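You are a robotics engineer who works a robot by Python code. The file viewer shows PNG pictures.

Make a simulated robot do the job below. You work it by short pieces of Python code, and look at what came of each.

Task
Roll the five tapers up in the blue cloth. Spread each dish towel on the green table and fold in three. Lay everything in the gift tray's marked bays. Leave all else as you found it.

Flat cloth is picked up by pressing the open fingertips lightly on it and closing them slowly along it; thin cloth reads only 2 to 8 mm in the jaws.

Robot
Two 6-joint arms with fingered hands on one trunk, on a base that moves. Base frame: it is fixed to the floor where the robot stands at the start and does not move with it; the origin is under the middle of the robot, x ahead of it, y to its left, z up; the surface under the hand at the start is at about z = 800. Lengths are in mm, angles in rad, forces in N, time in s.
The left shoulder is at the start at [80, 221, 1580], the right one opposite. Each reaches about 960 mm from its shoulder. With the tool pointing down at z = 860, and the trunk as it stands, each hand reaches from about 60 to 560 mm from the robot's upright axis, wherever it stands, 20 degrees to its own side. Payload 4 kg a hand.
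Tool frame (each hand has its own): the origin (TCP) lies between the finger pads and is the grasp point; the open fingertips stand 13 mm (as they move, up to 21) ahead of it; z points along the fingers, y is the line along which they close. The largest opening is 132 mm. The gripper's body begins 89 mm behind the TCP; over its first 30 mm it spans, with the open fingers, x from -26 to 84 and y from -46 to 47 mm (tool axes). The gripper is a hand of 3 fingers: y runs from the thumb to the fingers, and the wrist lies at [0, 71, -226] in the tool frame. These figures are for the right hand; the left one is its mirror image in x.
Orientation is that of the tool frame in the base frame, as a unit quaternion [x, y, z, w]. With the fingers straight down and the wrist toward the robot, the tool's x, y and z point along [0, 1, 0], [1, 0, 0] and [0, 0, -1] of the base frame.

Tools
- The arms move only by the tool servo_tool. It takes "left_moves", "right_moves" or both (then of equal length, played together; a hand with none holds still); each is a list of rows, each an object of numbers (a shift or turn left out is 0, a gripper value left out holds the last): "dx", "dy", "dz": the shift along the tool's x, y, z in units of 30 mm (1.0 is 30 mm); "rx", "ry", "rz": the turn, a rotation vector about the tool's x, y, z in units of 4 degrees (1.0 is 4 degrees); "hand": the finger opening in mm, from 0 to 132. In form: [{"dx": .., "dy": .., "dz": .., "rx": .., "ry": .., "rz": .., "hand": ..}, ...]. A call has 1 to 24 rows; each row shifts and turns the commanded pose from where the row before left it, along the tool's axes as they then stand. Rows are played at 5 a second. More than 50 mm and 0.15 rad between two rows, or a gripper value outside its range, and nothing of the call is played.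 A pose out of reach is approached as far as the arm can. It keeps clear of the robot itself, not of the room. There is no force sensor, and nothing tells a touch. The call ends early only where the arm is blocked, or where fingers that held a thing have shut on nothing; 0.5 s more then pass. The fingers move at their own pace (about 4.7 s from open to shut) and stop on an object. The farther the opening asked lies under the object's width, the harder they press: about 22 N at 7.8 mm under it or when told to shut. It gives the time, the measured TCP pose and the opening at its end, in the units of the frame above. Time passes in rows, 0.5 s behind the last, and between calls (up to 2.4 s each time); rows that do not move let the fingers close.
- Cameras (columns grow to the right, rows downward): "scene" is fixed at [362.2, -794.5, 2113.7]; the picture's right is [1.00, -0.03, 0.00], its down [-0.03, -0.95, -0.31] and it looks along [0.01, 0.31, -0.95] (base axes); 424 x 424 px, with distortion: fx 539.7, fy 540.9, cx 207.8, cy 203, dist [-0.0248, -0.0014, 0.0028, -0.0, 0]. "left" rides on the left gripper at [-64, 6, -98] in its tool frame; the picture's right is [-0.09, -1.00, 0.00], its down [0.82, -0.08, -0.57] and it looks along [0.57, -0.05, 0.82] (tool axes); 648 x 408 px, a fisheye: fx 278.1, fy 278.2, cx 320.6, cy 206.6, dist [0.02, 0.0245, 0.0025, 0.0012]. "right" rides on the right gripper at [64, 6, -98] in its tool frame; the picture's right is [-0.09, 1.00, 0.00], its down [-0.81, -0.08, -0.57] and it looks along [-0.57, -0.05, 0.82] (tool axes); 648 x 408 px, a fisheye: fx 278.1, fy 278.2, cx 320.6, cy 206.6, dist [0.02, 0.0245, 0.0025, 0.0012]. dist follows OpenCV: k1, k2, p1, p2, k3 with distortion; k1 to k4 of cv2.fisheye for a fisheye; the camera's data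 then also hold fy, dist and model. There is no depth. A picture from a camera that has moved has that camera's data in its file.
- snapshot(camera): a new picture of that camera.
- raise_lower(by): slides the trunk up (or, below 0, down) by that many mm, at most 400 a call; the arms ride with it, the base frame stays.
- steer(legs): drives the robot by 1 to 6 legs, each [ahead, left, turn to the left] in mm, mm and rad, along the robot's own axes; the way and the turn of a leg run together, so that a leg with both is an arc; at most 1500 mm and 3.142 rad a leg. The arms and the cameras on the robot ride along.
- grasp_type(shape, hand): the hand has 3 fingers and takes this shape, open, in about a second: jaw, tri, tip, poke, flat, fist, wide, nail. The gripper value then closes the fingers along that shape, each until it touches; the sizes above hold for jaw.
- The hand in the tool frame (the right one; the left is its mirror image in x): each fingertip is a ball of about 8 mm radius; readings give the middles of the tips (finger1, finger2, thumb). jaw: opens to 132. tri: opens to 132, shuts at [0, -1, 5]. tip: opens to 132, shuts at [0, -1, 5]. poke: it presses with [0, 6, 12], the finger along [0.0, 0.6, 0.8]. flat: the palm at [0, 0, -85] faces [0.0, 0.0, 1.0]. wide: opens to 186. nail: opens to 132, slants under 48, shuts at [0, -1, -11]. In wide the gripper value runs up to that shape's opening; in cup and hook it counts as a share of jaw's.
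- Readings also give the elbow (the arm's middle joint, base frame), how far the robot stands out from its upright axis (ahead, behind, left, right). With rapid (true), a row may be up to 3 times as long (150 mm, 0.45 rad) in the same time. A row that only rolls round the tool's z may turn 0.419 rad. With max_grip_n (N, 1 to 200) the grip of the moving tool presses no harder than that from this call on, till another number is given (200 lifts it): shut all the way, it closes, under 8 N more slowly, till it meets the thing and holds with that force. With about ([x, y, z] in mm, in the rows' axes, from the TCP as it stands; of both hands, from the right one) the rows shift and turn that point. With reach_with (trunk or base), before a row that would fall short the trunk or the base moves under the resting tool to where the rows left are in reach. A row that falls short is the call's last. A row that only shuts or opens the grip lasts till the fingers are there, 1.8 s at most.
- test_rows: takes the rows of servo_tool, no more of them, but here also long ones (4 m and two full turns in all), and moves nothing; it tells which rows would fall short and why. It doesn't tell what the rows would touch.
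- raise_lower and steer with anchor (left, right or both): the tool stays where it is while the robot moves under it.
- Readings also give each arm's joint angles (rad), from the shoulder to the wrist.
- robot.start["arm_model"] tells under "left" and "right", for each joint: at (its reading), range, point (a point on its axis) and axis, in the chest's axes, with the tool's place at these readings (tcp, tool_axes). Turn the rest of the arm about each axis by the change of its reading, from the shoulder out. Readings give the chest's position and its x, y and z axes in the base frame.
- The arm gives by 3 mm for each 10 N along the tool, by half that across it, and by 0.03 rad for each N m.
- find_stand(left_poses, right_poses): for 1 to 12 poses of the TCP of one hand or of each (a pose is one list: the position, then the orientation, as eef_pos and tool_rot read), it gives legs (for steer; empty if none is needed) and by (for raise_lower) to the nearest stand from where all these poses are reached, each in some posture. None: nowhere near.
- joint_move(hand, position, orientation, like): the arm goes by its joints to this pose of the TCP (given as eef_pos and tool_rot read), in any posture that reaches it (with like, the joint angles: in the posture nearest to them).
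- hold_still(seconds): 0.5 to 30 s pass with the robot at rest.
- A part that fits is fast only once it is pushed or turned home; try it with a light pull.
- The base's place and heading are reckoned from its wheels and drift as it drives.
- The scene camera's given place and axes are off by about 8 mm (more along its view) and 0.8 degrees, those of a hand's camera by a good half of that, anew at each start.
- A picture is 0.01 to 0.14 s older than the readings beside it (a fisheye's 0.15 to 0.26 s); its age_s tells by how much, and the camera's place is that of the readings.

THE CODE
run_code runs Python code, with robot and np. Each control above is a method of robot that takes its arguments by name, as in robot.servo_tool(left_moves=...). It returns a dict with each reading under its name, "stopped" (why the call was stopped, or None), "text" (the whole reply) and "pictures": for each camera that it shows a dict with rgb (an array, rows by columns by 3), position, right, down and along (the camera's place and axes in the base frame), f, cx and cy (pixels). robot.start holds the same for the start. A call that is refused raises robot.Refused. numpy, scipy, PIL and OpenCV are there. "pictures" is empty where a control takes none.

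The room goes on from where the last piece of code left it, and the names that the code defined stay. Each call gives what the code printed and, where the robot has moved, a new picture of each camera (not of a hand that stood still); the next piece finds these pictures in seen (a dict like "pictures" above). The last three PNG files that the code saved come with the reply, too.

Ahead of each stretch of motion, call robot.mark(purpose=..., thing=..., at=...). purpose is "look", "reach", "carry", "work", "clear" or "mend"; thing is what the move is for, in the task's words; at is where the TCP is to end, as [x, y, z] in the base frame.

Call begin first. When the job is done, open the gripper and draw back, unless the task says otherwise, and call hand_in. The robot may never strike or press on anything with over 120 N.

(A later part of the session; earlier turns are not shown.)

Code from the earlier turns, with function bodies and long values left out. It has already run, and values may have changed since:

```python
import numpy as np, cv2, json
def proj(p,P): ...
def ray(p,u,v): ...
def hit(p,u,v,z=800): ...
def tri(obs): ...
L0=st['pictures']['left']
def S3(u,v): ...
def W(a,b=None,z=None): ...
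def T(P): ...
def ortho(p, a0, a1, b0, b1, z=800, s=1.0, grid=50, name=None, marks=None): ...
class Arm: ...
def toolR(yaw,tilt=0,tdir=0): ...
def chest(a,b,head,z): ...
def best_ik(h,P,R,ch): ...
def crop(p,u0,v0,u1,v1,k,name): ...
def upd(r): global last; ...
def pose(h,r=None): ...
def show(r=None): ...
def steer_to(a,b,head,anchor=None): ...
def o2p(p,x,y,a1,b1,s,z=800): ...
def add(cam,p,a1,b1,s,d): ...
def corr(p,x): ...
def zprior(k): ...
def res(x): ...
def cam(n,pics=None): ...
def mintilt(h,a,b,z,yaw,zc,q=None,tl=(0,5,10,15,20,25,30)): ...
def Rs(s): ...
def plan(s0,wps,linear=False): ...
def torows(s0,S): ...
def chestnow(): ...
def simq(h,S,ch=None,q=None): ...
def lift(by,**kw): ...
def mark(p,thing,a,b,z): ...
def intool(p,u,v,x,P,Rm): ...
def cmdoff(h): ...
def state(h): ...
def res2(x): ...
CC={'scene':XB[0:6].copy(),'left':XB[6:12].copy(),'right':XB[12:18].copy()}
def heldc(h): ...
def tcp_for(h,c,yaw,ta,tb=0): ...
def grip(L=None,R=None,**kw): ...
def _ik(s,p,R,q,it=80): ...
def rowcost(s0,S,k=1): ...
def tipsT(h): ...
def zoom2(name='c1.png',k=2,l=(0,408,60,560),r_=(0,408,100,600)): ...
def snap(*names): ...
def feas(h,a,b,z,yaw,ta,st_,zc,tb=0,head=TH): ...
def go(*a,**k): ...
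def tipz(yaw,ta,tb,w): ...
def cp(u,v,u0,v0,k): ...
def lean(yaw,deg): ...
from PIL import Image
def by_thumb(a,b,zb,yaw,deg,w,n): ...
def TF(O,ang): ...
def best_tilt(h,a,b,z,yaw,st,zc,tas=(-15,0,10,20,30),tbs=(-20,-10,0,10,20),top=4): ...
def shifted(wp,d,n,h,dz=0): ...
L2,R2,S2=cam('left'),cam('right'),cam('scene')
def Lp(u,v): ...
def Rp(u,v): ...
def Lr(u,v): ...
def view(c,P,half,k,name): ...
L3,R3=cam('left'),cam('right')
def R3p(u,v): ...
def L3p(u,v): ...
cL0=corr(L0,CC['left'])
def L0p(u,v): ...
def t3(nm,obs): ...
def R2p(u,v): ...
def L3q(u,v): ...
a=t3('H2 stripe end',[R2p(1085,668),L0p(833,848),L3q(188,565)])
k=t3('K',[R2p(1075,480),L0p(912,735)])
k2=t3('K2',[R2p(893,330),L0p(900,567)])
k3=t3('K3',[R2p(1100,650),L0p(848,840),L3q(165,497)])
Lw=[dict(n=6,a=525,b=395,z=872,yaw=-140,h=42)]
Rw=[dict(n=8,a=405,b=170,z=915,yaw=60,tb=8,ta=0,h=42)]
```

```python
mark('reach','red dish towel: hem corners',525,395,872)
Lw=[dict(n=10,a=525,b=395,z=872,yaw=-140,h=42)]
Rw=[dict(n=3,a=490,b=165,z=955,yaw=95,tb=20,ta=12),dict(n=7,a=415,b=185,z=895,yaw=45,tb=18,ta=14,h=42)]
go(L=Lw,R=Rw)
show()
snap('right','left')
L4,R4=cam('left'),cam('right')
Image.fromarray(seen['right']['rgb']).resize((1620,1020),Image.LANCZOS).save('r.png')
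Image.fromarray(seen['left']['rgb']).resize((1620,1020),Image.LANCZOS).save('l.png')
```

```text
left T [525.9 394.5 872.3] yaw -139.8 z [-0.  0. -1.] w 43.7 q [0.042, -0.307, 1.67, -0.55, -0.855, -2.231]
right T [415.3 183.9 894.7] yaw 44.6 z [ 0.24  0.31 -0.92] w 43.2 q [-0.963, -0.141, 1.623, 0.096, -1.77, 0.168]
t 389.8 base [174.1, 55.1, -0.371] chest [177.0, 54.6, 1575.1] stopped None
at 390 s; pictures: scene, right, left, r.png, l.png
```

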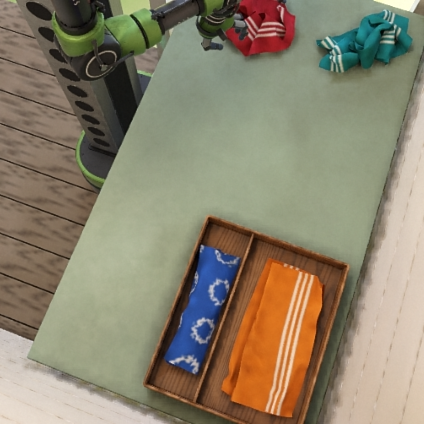

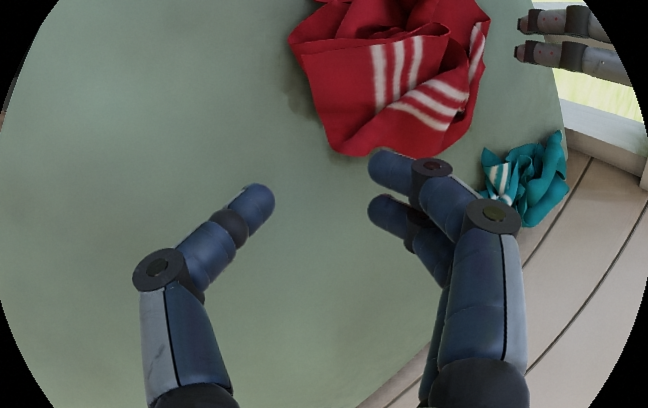

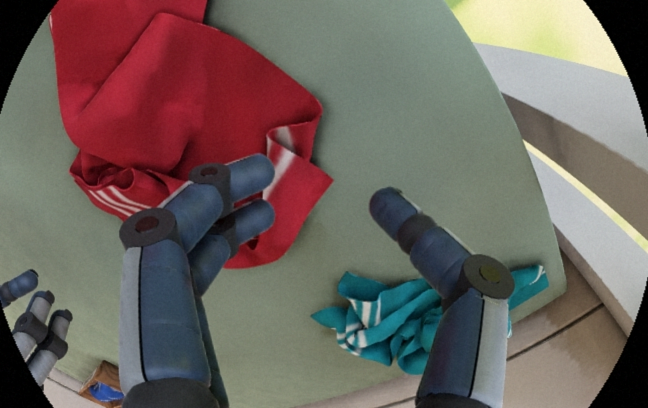

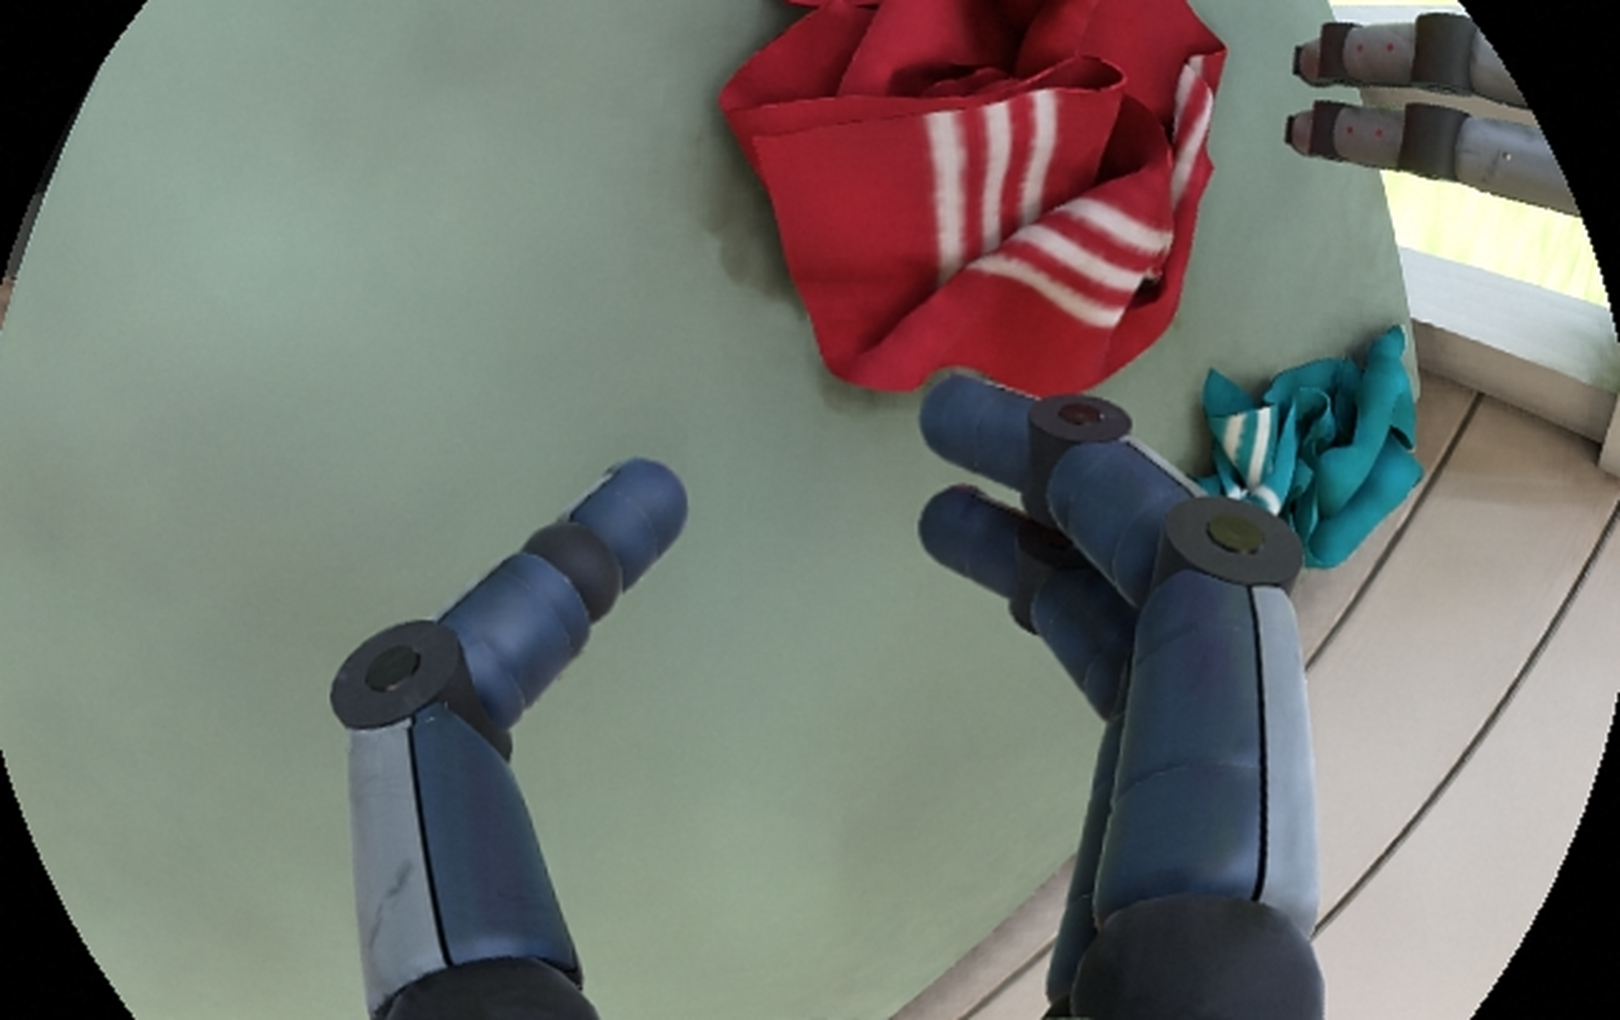

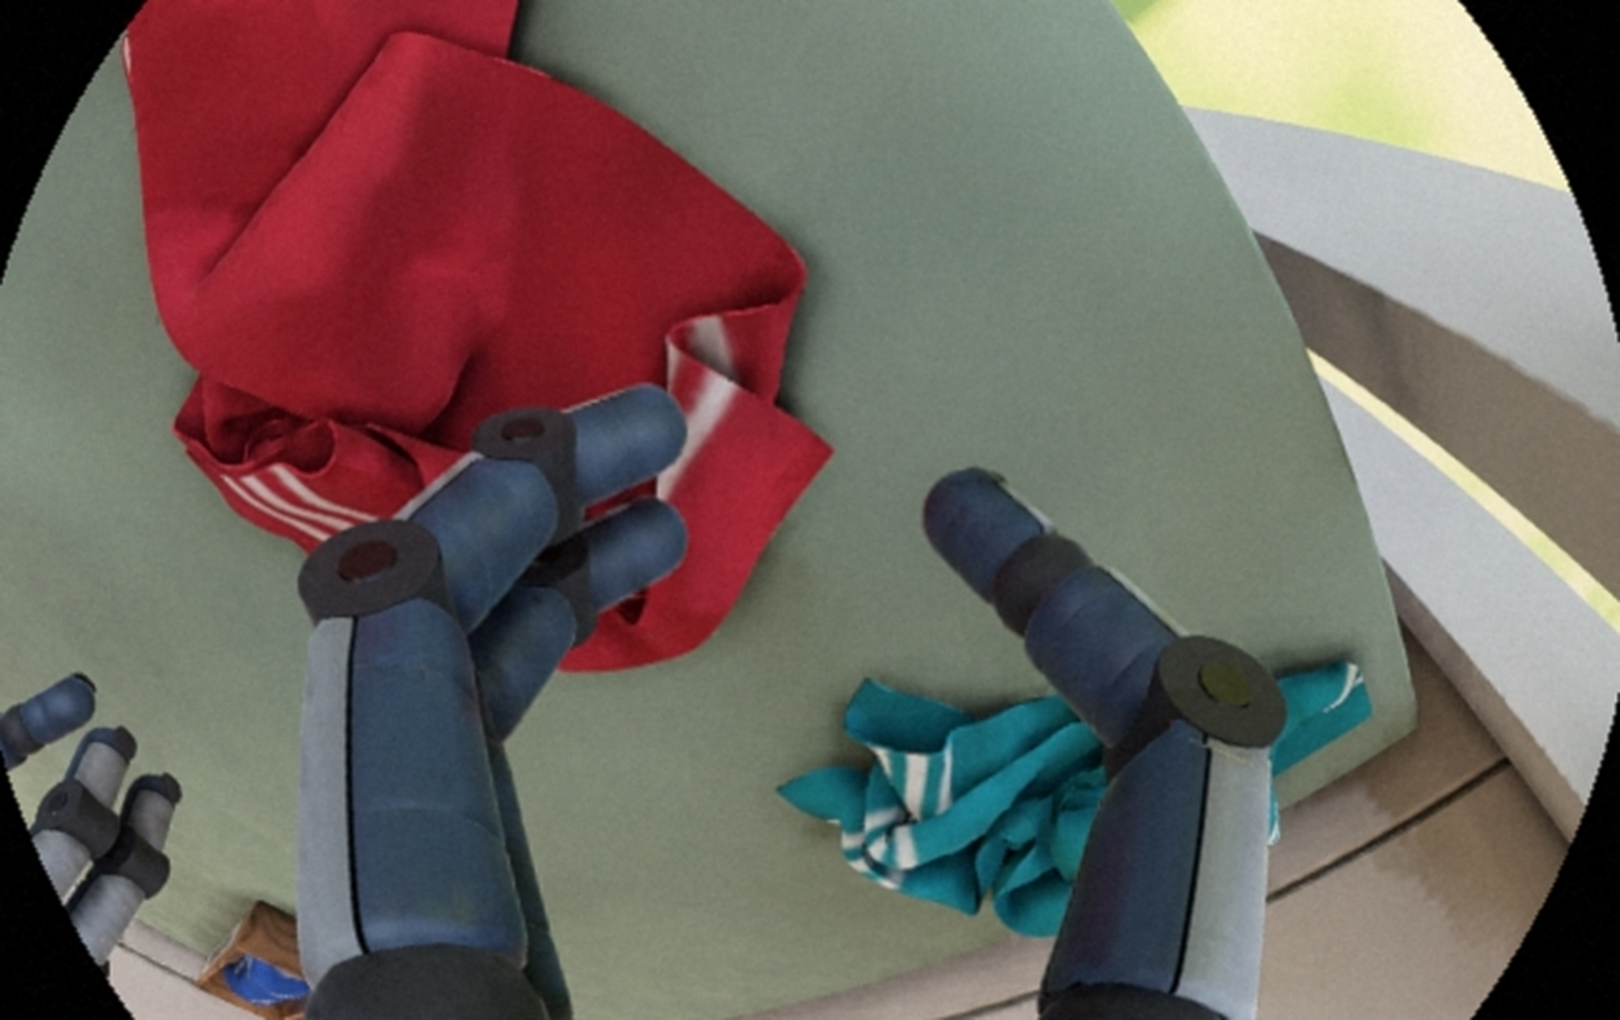

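```python
def R4p(u,v): return (R4,)+tuple(cp(u,v,0,0,2.5))
def L4p(u,v): return (L4,)+tuple(cp(u,v,0,0,2.5))
t3('RC1',[R4p(752,137),Lr(238,845)])
t3('RC1',[R4p(752,137),L4p(187,452)])
t3('low apex',[R4p(720,100),Lr(222,822)])
t3('low apex',[R4p(720,100),L4p(174,431),(R2,501,116.5)])
t3('RC2',[L4p(833,452),Lr(1122,500),R3p(685,1105)])
ortho(R4,340,500,180,340,z=808,s=6,name='r.png')
ortho(L4,480,600,280,440,z=802,s=6,name='l.png')
crop(R4,270,10,380,120,9,'s.png')
```

```text
RC1 [389.7 247.5 816.7] [np.float64(1.6), np.float64(0.7)]
RC1 [393.2 244.5 819.7] [np.float64(5.8), np.float64(4.6)]
low apex [379.9 249.7 811.2] [np.float64(1.9), np.float64(0.9)]
low apex [382.9 247.9 819.6] [np.float64(8.5), np.float64(7.9), np.float64(1.8)]
RC2 [551.2 384.4 803.5] [np.float64(4.8), np.float64(2.3), np.float64(2.1)]
at 390 s; pictures: r.png, l.png, s.png
```

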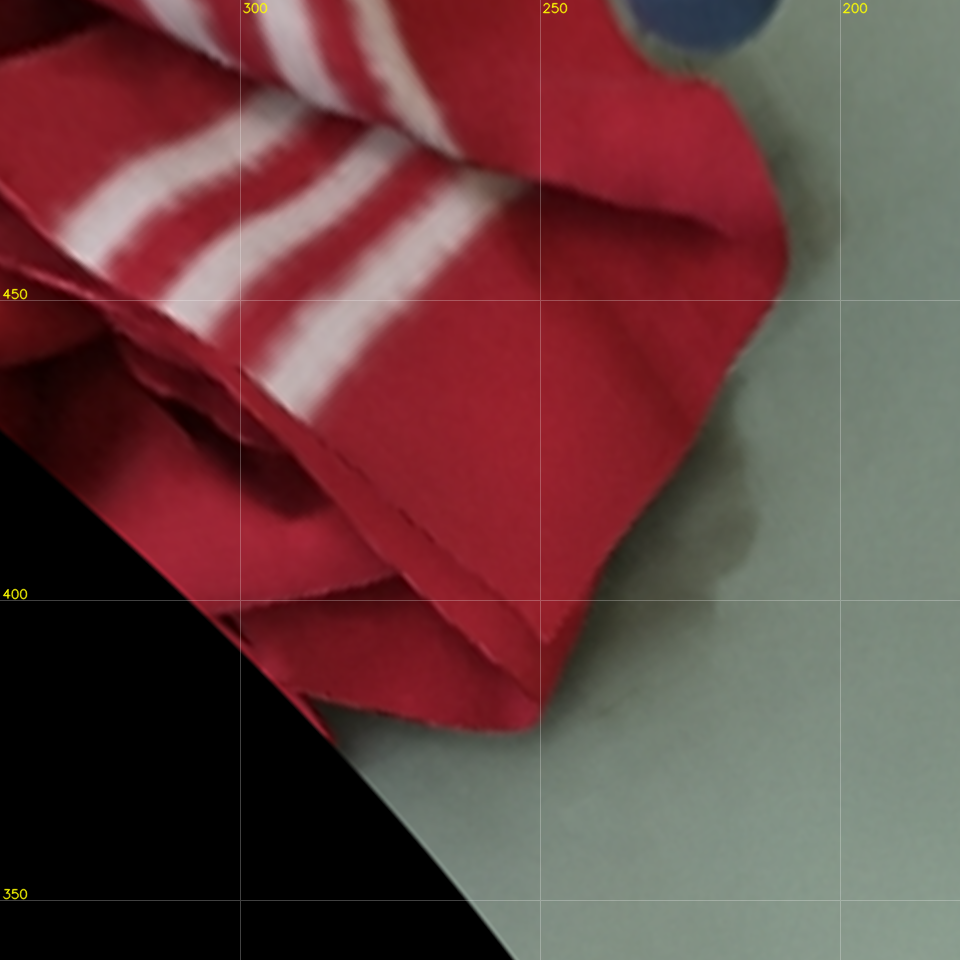

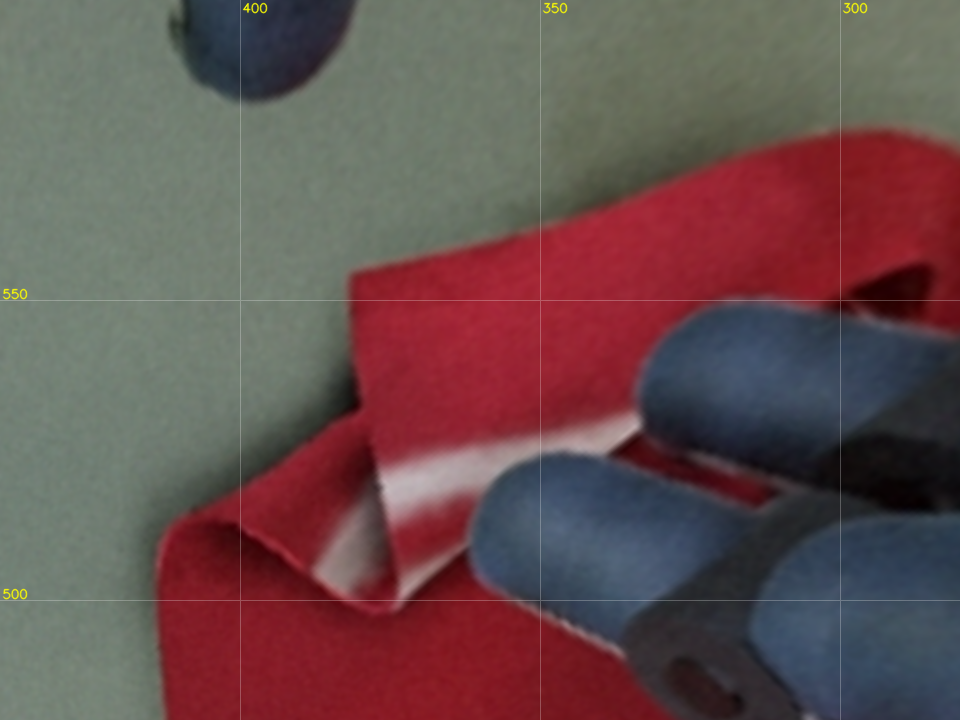

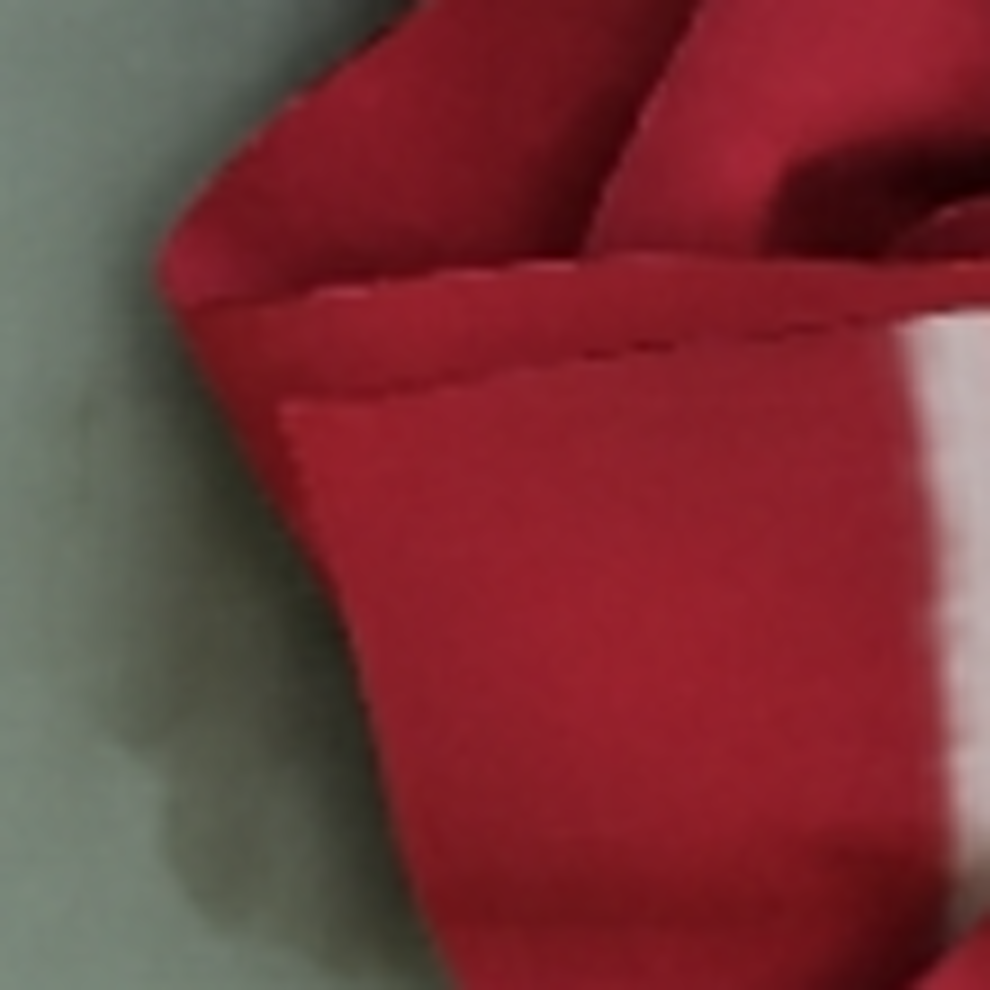

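```python
mark('reach','red dish towel: far hem corner',582,360,820)
Lw=[by_thumb(545,375,832,-100,16,42,6),by_thumb(545,375,800.3,-98,16,42,3),by_thumb(590,388,800.3,-98,14,42,5)]
Rw=[dict(n=14,a=400,b=165,z=880,yaw=0,tb=12,ta=0)]
go(L=Lw,R=Rw)
show();print(cmdoff('left'),tipsT('left'))
snap('right','left')
ortho(cam('left'),480,640,260,440,z=803,s=5,name='l.png',marks=[tuple(p[:2]) for p in tipsT('left')])
Image.fromarray(seen['left']['rgb']).resize((1296,816),Image.LANCZOS).save('s.png')
Image.fromarray(seen['right']['rgb']).resize((1296,816),Image.LANCZOS).save('r.png')
```

```text
left T [588.1 359.9 822.5] yaw -97.9 z [-0.03 -0.24 -0.97] w 41.9 q [0.021, 0.03, 1.223, -0.482, -1.21, -1.567]
right T [399.7 165.4 880.1] yaw 0.2 z [ 0.    0.21 -0.98] w 43.2 q [-0.733, -0.096, 1.491, 0.6, -1.805, 0.675]
t 394.1 base [174.1, 55.1, -0.371] chest [176.0, 53.9, 1575.1] stopped None
[-1.91027951  1.26550284 -2.87715188] [[572.63883378 332.28555657 824.18267572]
 [595.79950596 328.95447105 824.49433809]
 [592.29387233 386.89272906 810.95444182]]
at 394 s; pictures: scene, right, left, l.png, s.png, r.png
```

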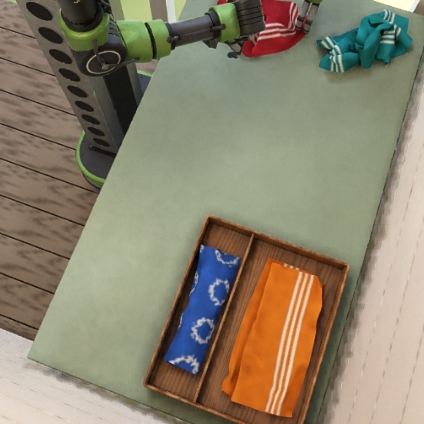

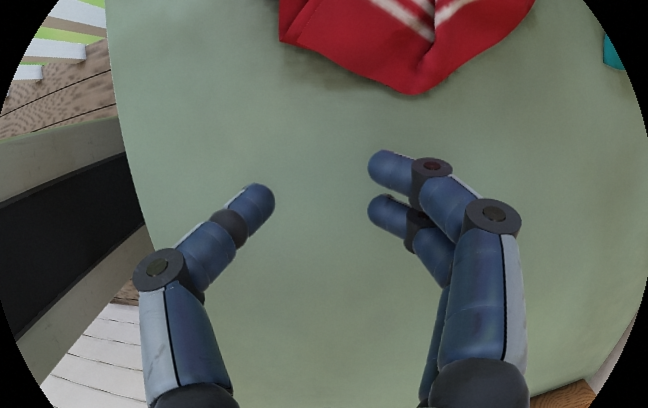

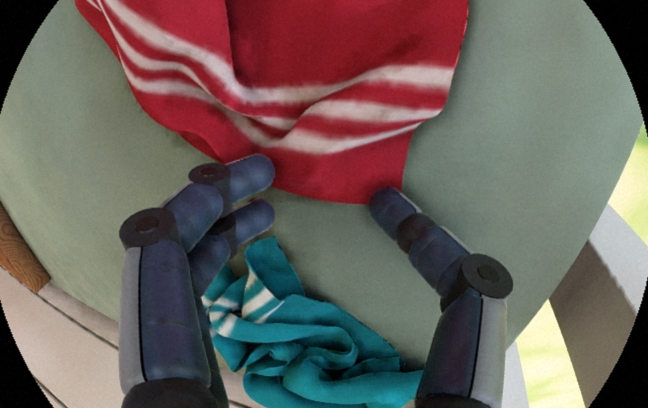

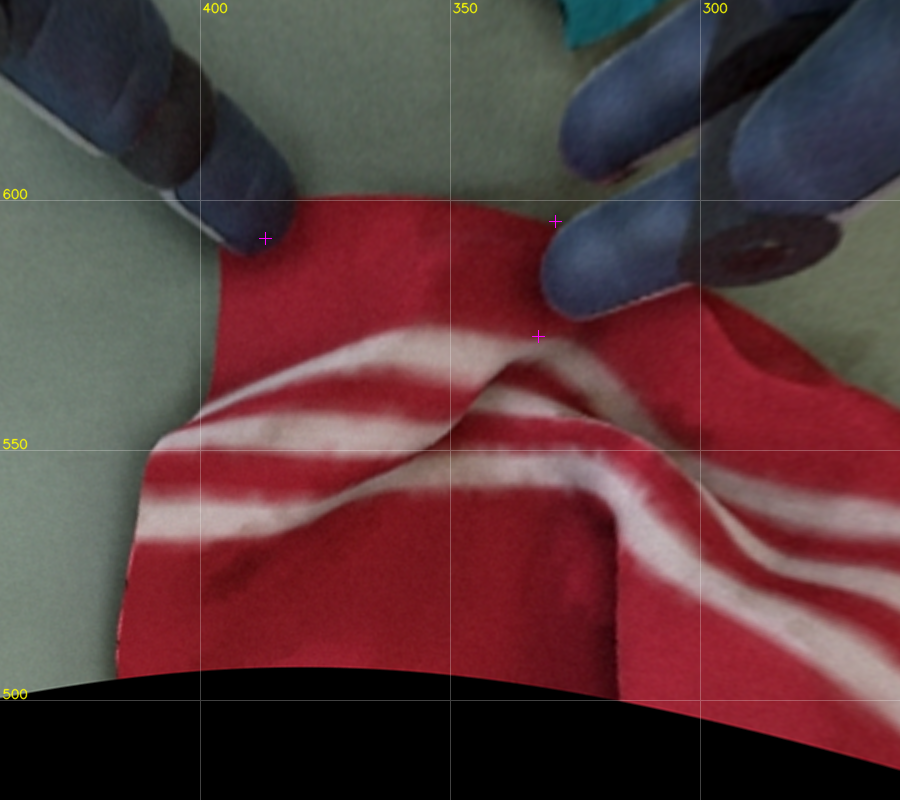

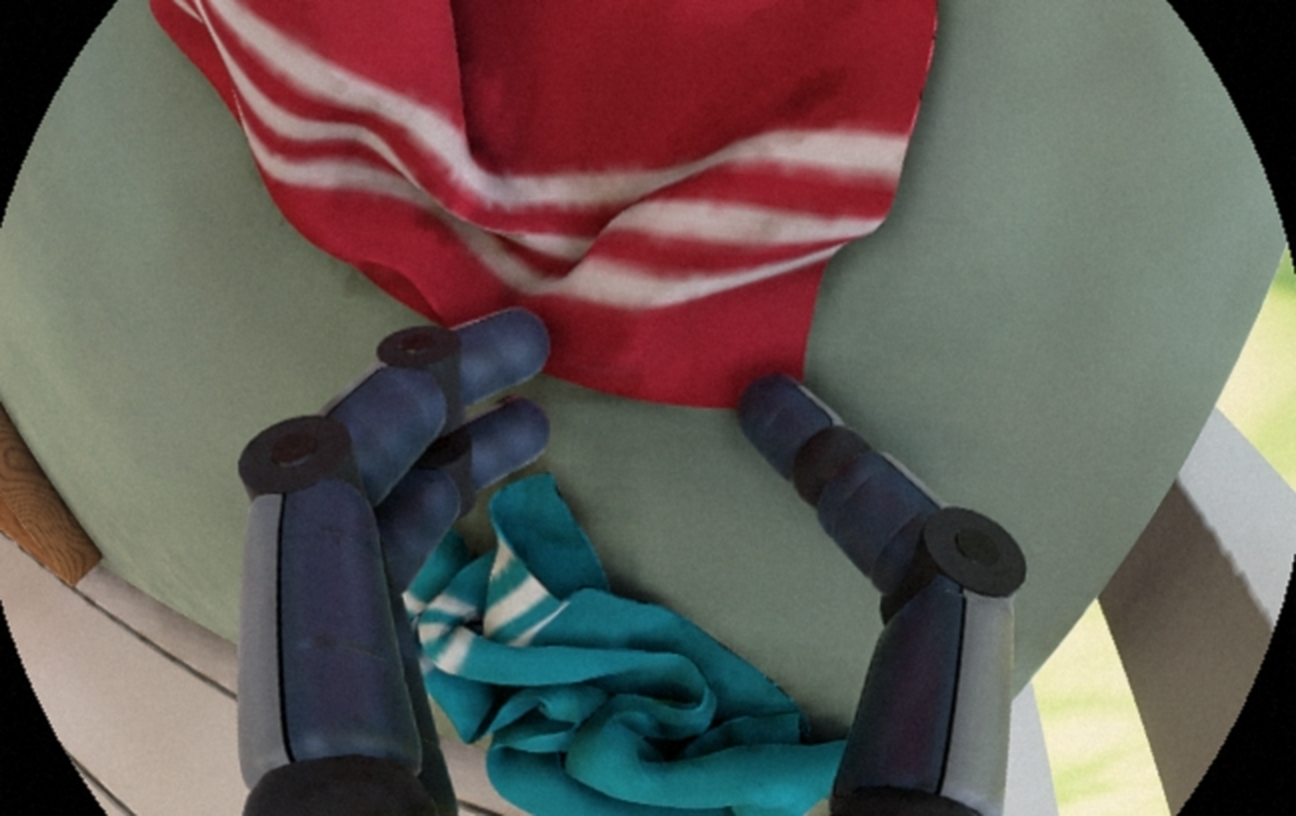

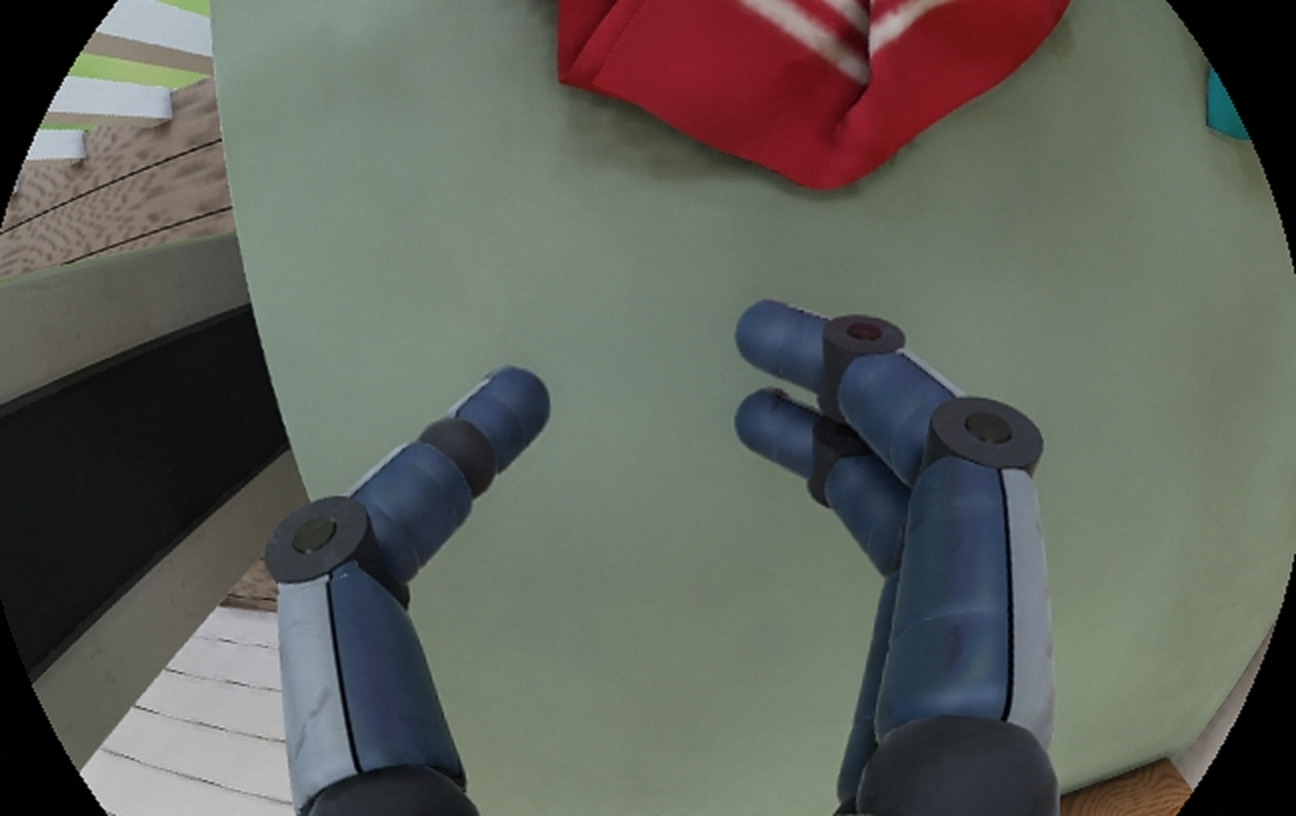

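```python
go(L=[by_thumb(591,388,799.2,-99,2.5,42,3),dict(n=7,h=16)])
grip(L=0)
print(cmdoff('left'),tipsT('left'))
go(L=[dict(n=2,z=835),dict(n=4,a=585,b=385,z=880,tb=-22,ta=0,yaw=-110)])
show()
snap('left','right')
Image.fromarray(seen['left']['rgb']).resize((1296,816),Image.LANCZOS).save('l.png')
ortho(cam('right'),340,520,150,300,z=808,s=6,name='r.png')
```

```text
[-0.56074793 -0.49552437 -0.67028827] [[574.8580892  354.67165625 809.94115363]
 [599.35987142 357.11260708 811.90951006]
 [588.48816099 364.45107193 812.16020114]]
left T [585.5 385.4 880.5] yaw -111.4 z [-0.   -0.38 -0.93] w 3.9 q [0.206, -0.07, 1.506, -0.241, -1.166, -2.019]
right T [400.  165.9 879.8] yaw 0.1 z [-0.    0.21 -0.98] w 43.2 q [-0.735, -0.096, 1.491, 0.6, -1.803, 0.675]
t 399.5 base [174.1, 55.1, -0.371] chest [177.7, 54.5, 1575.1] stopped None
at 400 s; pictures: scene, left, l.png, r.png
```

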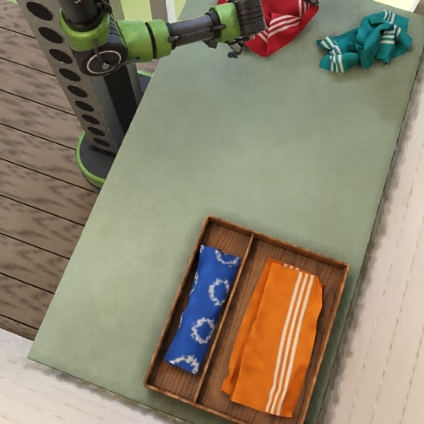

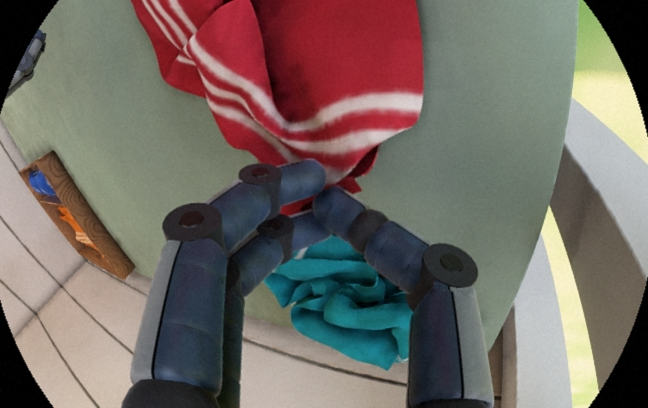

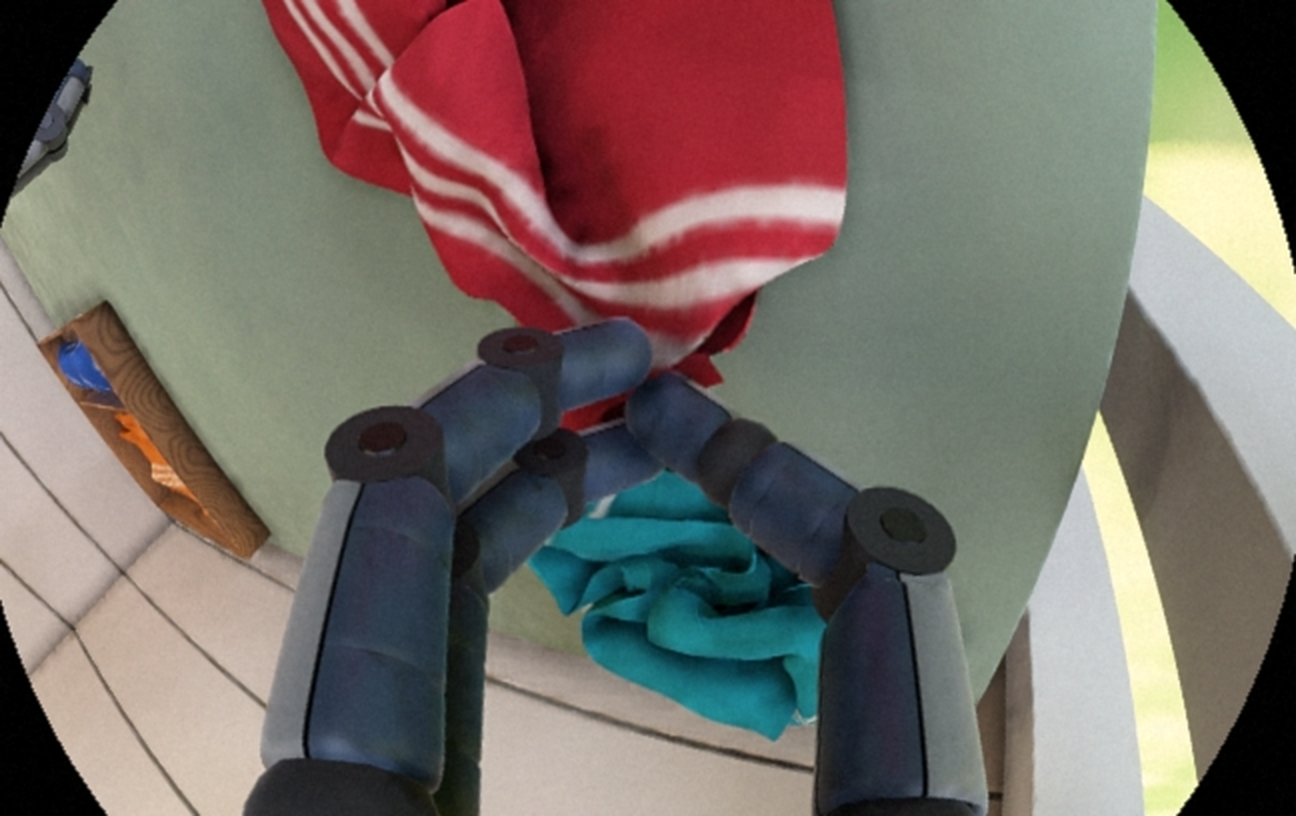

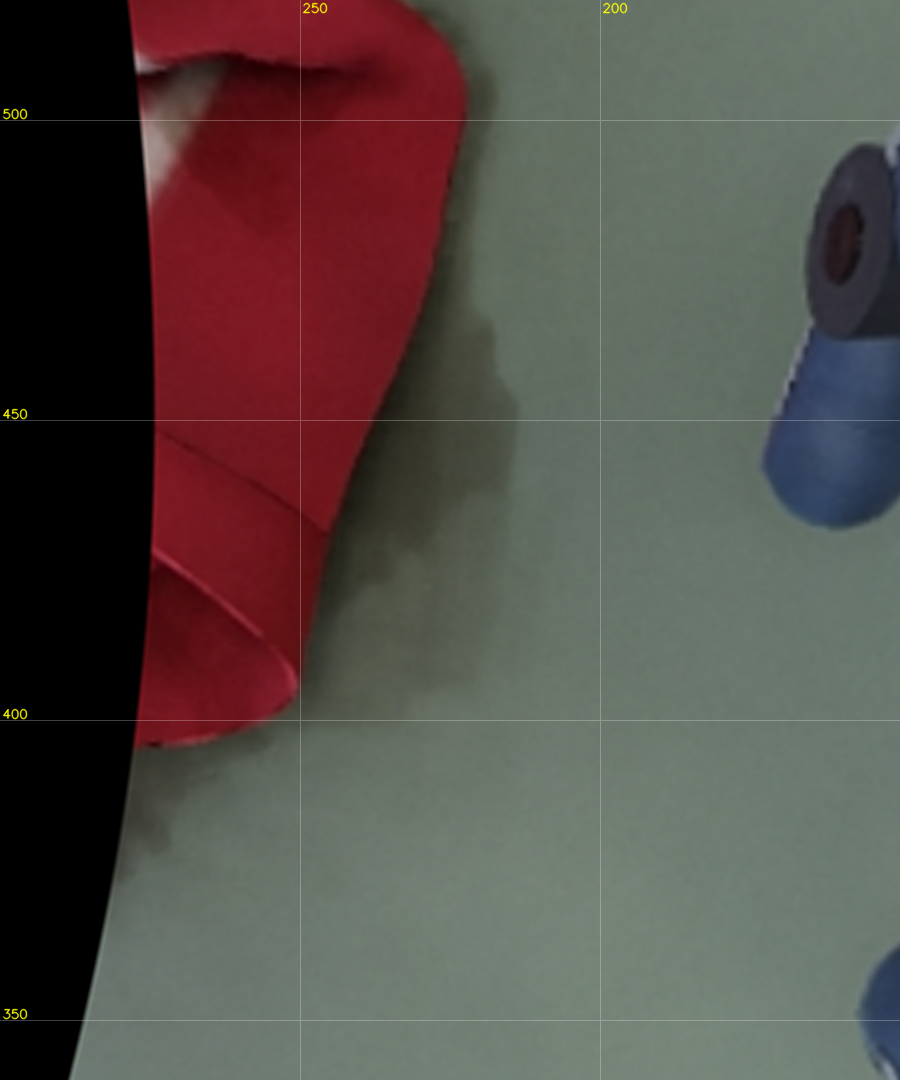

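```python
def by_tip(i,a,b,zb,yaw,ta,tb,w,n):
    o=tipz(yaw,ta,tb,w)[i]
    return dict(n=n,a=a-o[0],b=b-o[1],z=zb-o[2],yaw=yaw,h=w,ta=ta,tb=tb)
l=lean(-17,-22);ta_,tb_=l['ta']+3,l['tb']+10
print(tipz(-17,ta_,tb_,42))
Rw=[by_tip(1,487,234,835,-17,ta_,tb_,42,7),by_tip(1,487,234,800.5,-17,ta_,tb_,42,3),by_tip(1,502,172,800.5,-17,ta_,tb_,42,6)]
Lw=[dict(n=10),dict(n=6,a=575,b=362)]
mark('reach','red dish towel: near hem corner',478,188,825)
go(L=Lw,R=Rw)
show();print(cmdoff('right'),tipsT('right'))
snap('left','right')
Image.fromarray(seen['right']['rgb']).resize((1296,816),Image.LANCZOS).save('l.png')
ortho(cam('right'),380,560,130,300,z=804,s=6,name='r.png',marks=[tuple(p[:2]) for p in tipsT('right')])
```

```text
[[ 28.23085286   5.73921286 -21.53404532]
 [ 20.53586192 -16.59442017 -25.77620867]
 [-27.28469209   8.07054548  -0.99629575]]
right n 16 ikerr 13.1 at [8, 9, 10, 11, 12, 13, 14, 15] qmin [-0.71 -0.05  0.3   0.64 -1.82  0.42] qmax [-0.49  0.55  1.43  0.9  -1.57  0.71] dq 0.18
Traceback (most recent call last):
  File "code143", line 9, in <module>
    go(L=Lw,R=Rw)
    ~~^^^^^^^^^^^
  File "code76", line 4, in go
    r=_go(*a,**k)
  File "code36", line 26, in go
    if not ok: raise Exception('plan not played')
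               ^^^^^^^^^^^^^^^^^^^^^^^^^^^^^^^^^^
Exception: plan not played
at 400 s; pictures: scene
```

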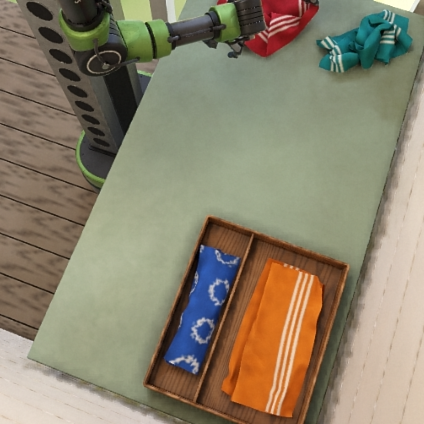

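```python
Rw=[by_thumb(486,235,835,-25,14,42,7),by_thumb(486,235,800.5,-25,14,42,3),by_thumb(501,173,800.5,-25,14,42,6),by_thumb(480,175,828,-15,12,42,3)]
Lw=[dict(n=10),dict(n=6,a=575,b=362),dict(n=3)]
go(L=Lw,R=Rw)
show();print(cmdoff('right'),tipsT('right'))
snap('left','right')
Image.fromarray(seen['right']['rgb']).resize((1296,816),Image.LANCZOS).save('l.png')
ortho(cam('right'),380,560,130,300,z=804,s=6,name='r.png',marks=[tuple(p[:2]) for p in tipsT('right')])
ortho(cam('scene'),300,650,100,420,z=804,s=3,name='s.png')
```

```text
left T [574.6 362.4 880.1] yaw -111.2 z [-0.   -0.38 -0.93] w 3.9 q [0.143, -0.11, 1.546, -0.258, -1.182, -1.953]
right T [506.8 168.5 846.2] yaw -15.0 z [ 0.2  -0.05 -0.98] w 42.4 q [-0.717, 0.122, 1.187, 0.403, -1.592, 0.932]
t 403.9 base [174.1, 55.1, -0.371] chest [177.9, 54.7, 1575.1] stopped None
[-0.47734659 -0.68102673 -0.248318  ] [[538.41154572 173.04415781 847.37854713]
 [532.10652015 149.67965908 847.54241134]
 [478.76888569 176.00142729 835.82399553]]
at 404 s; pictures: scene, right, left, l.png, r.png, s.png
```

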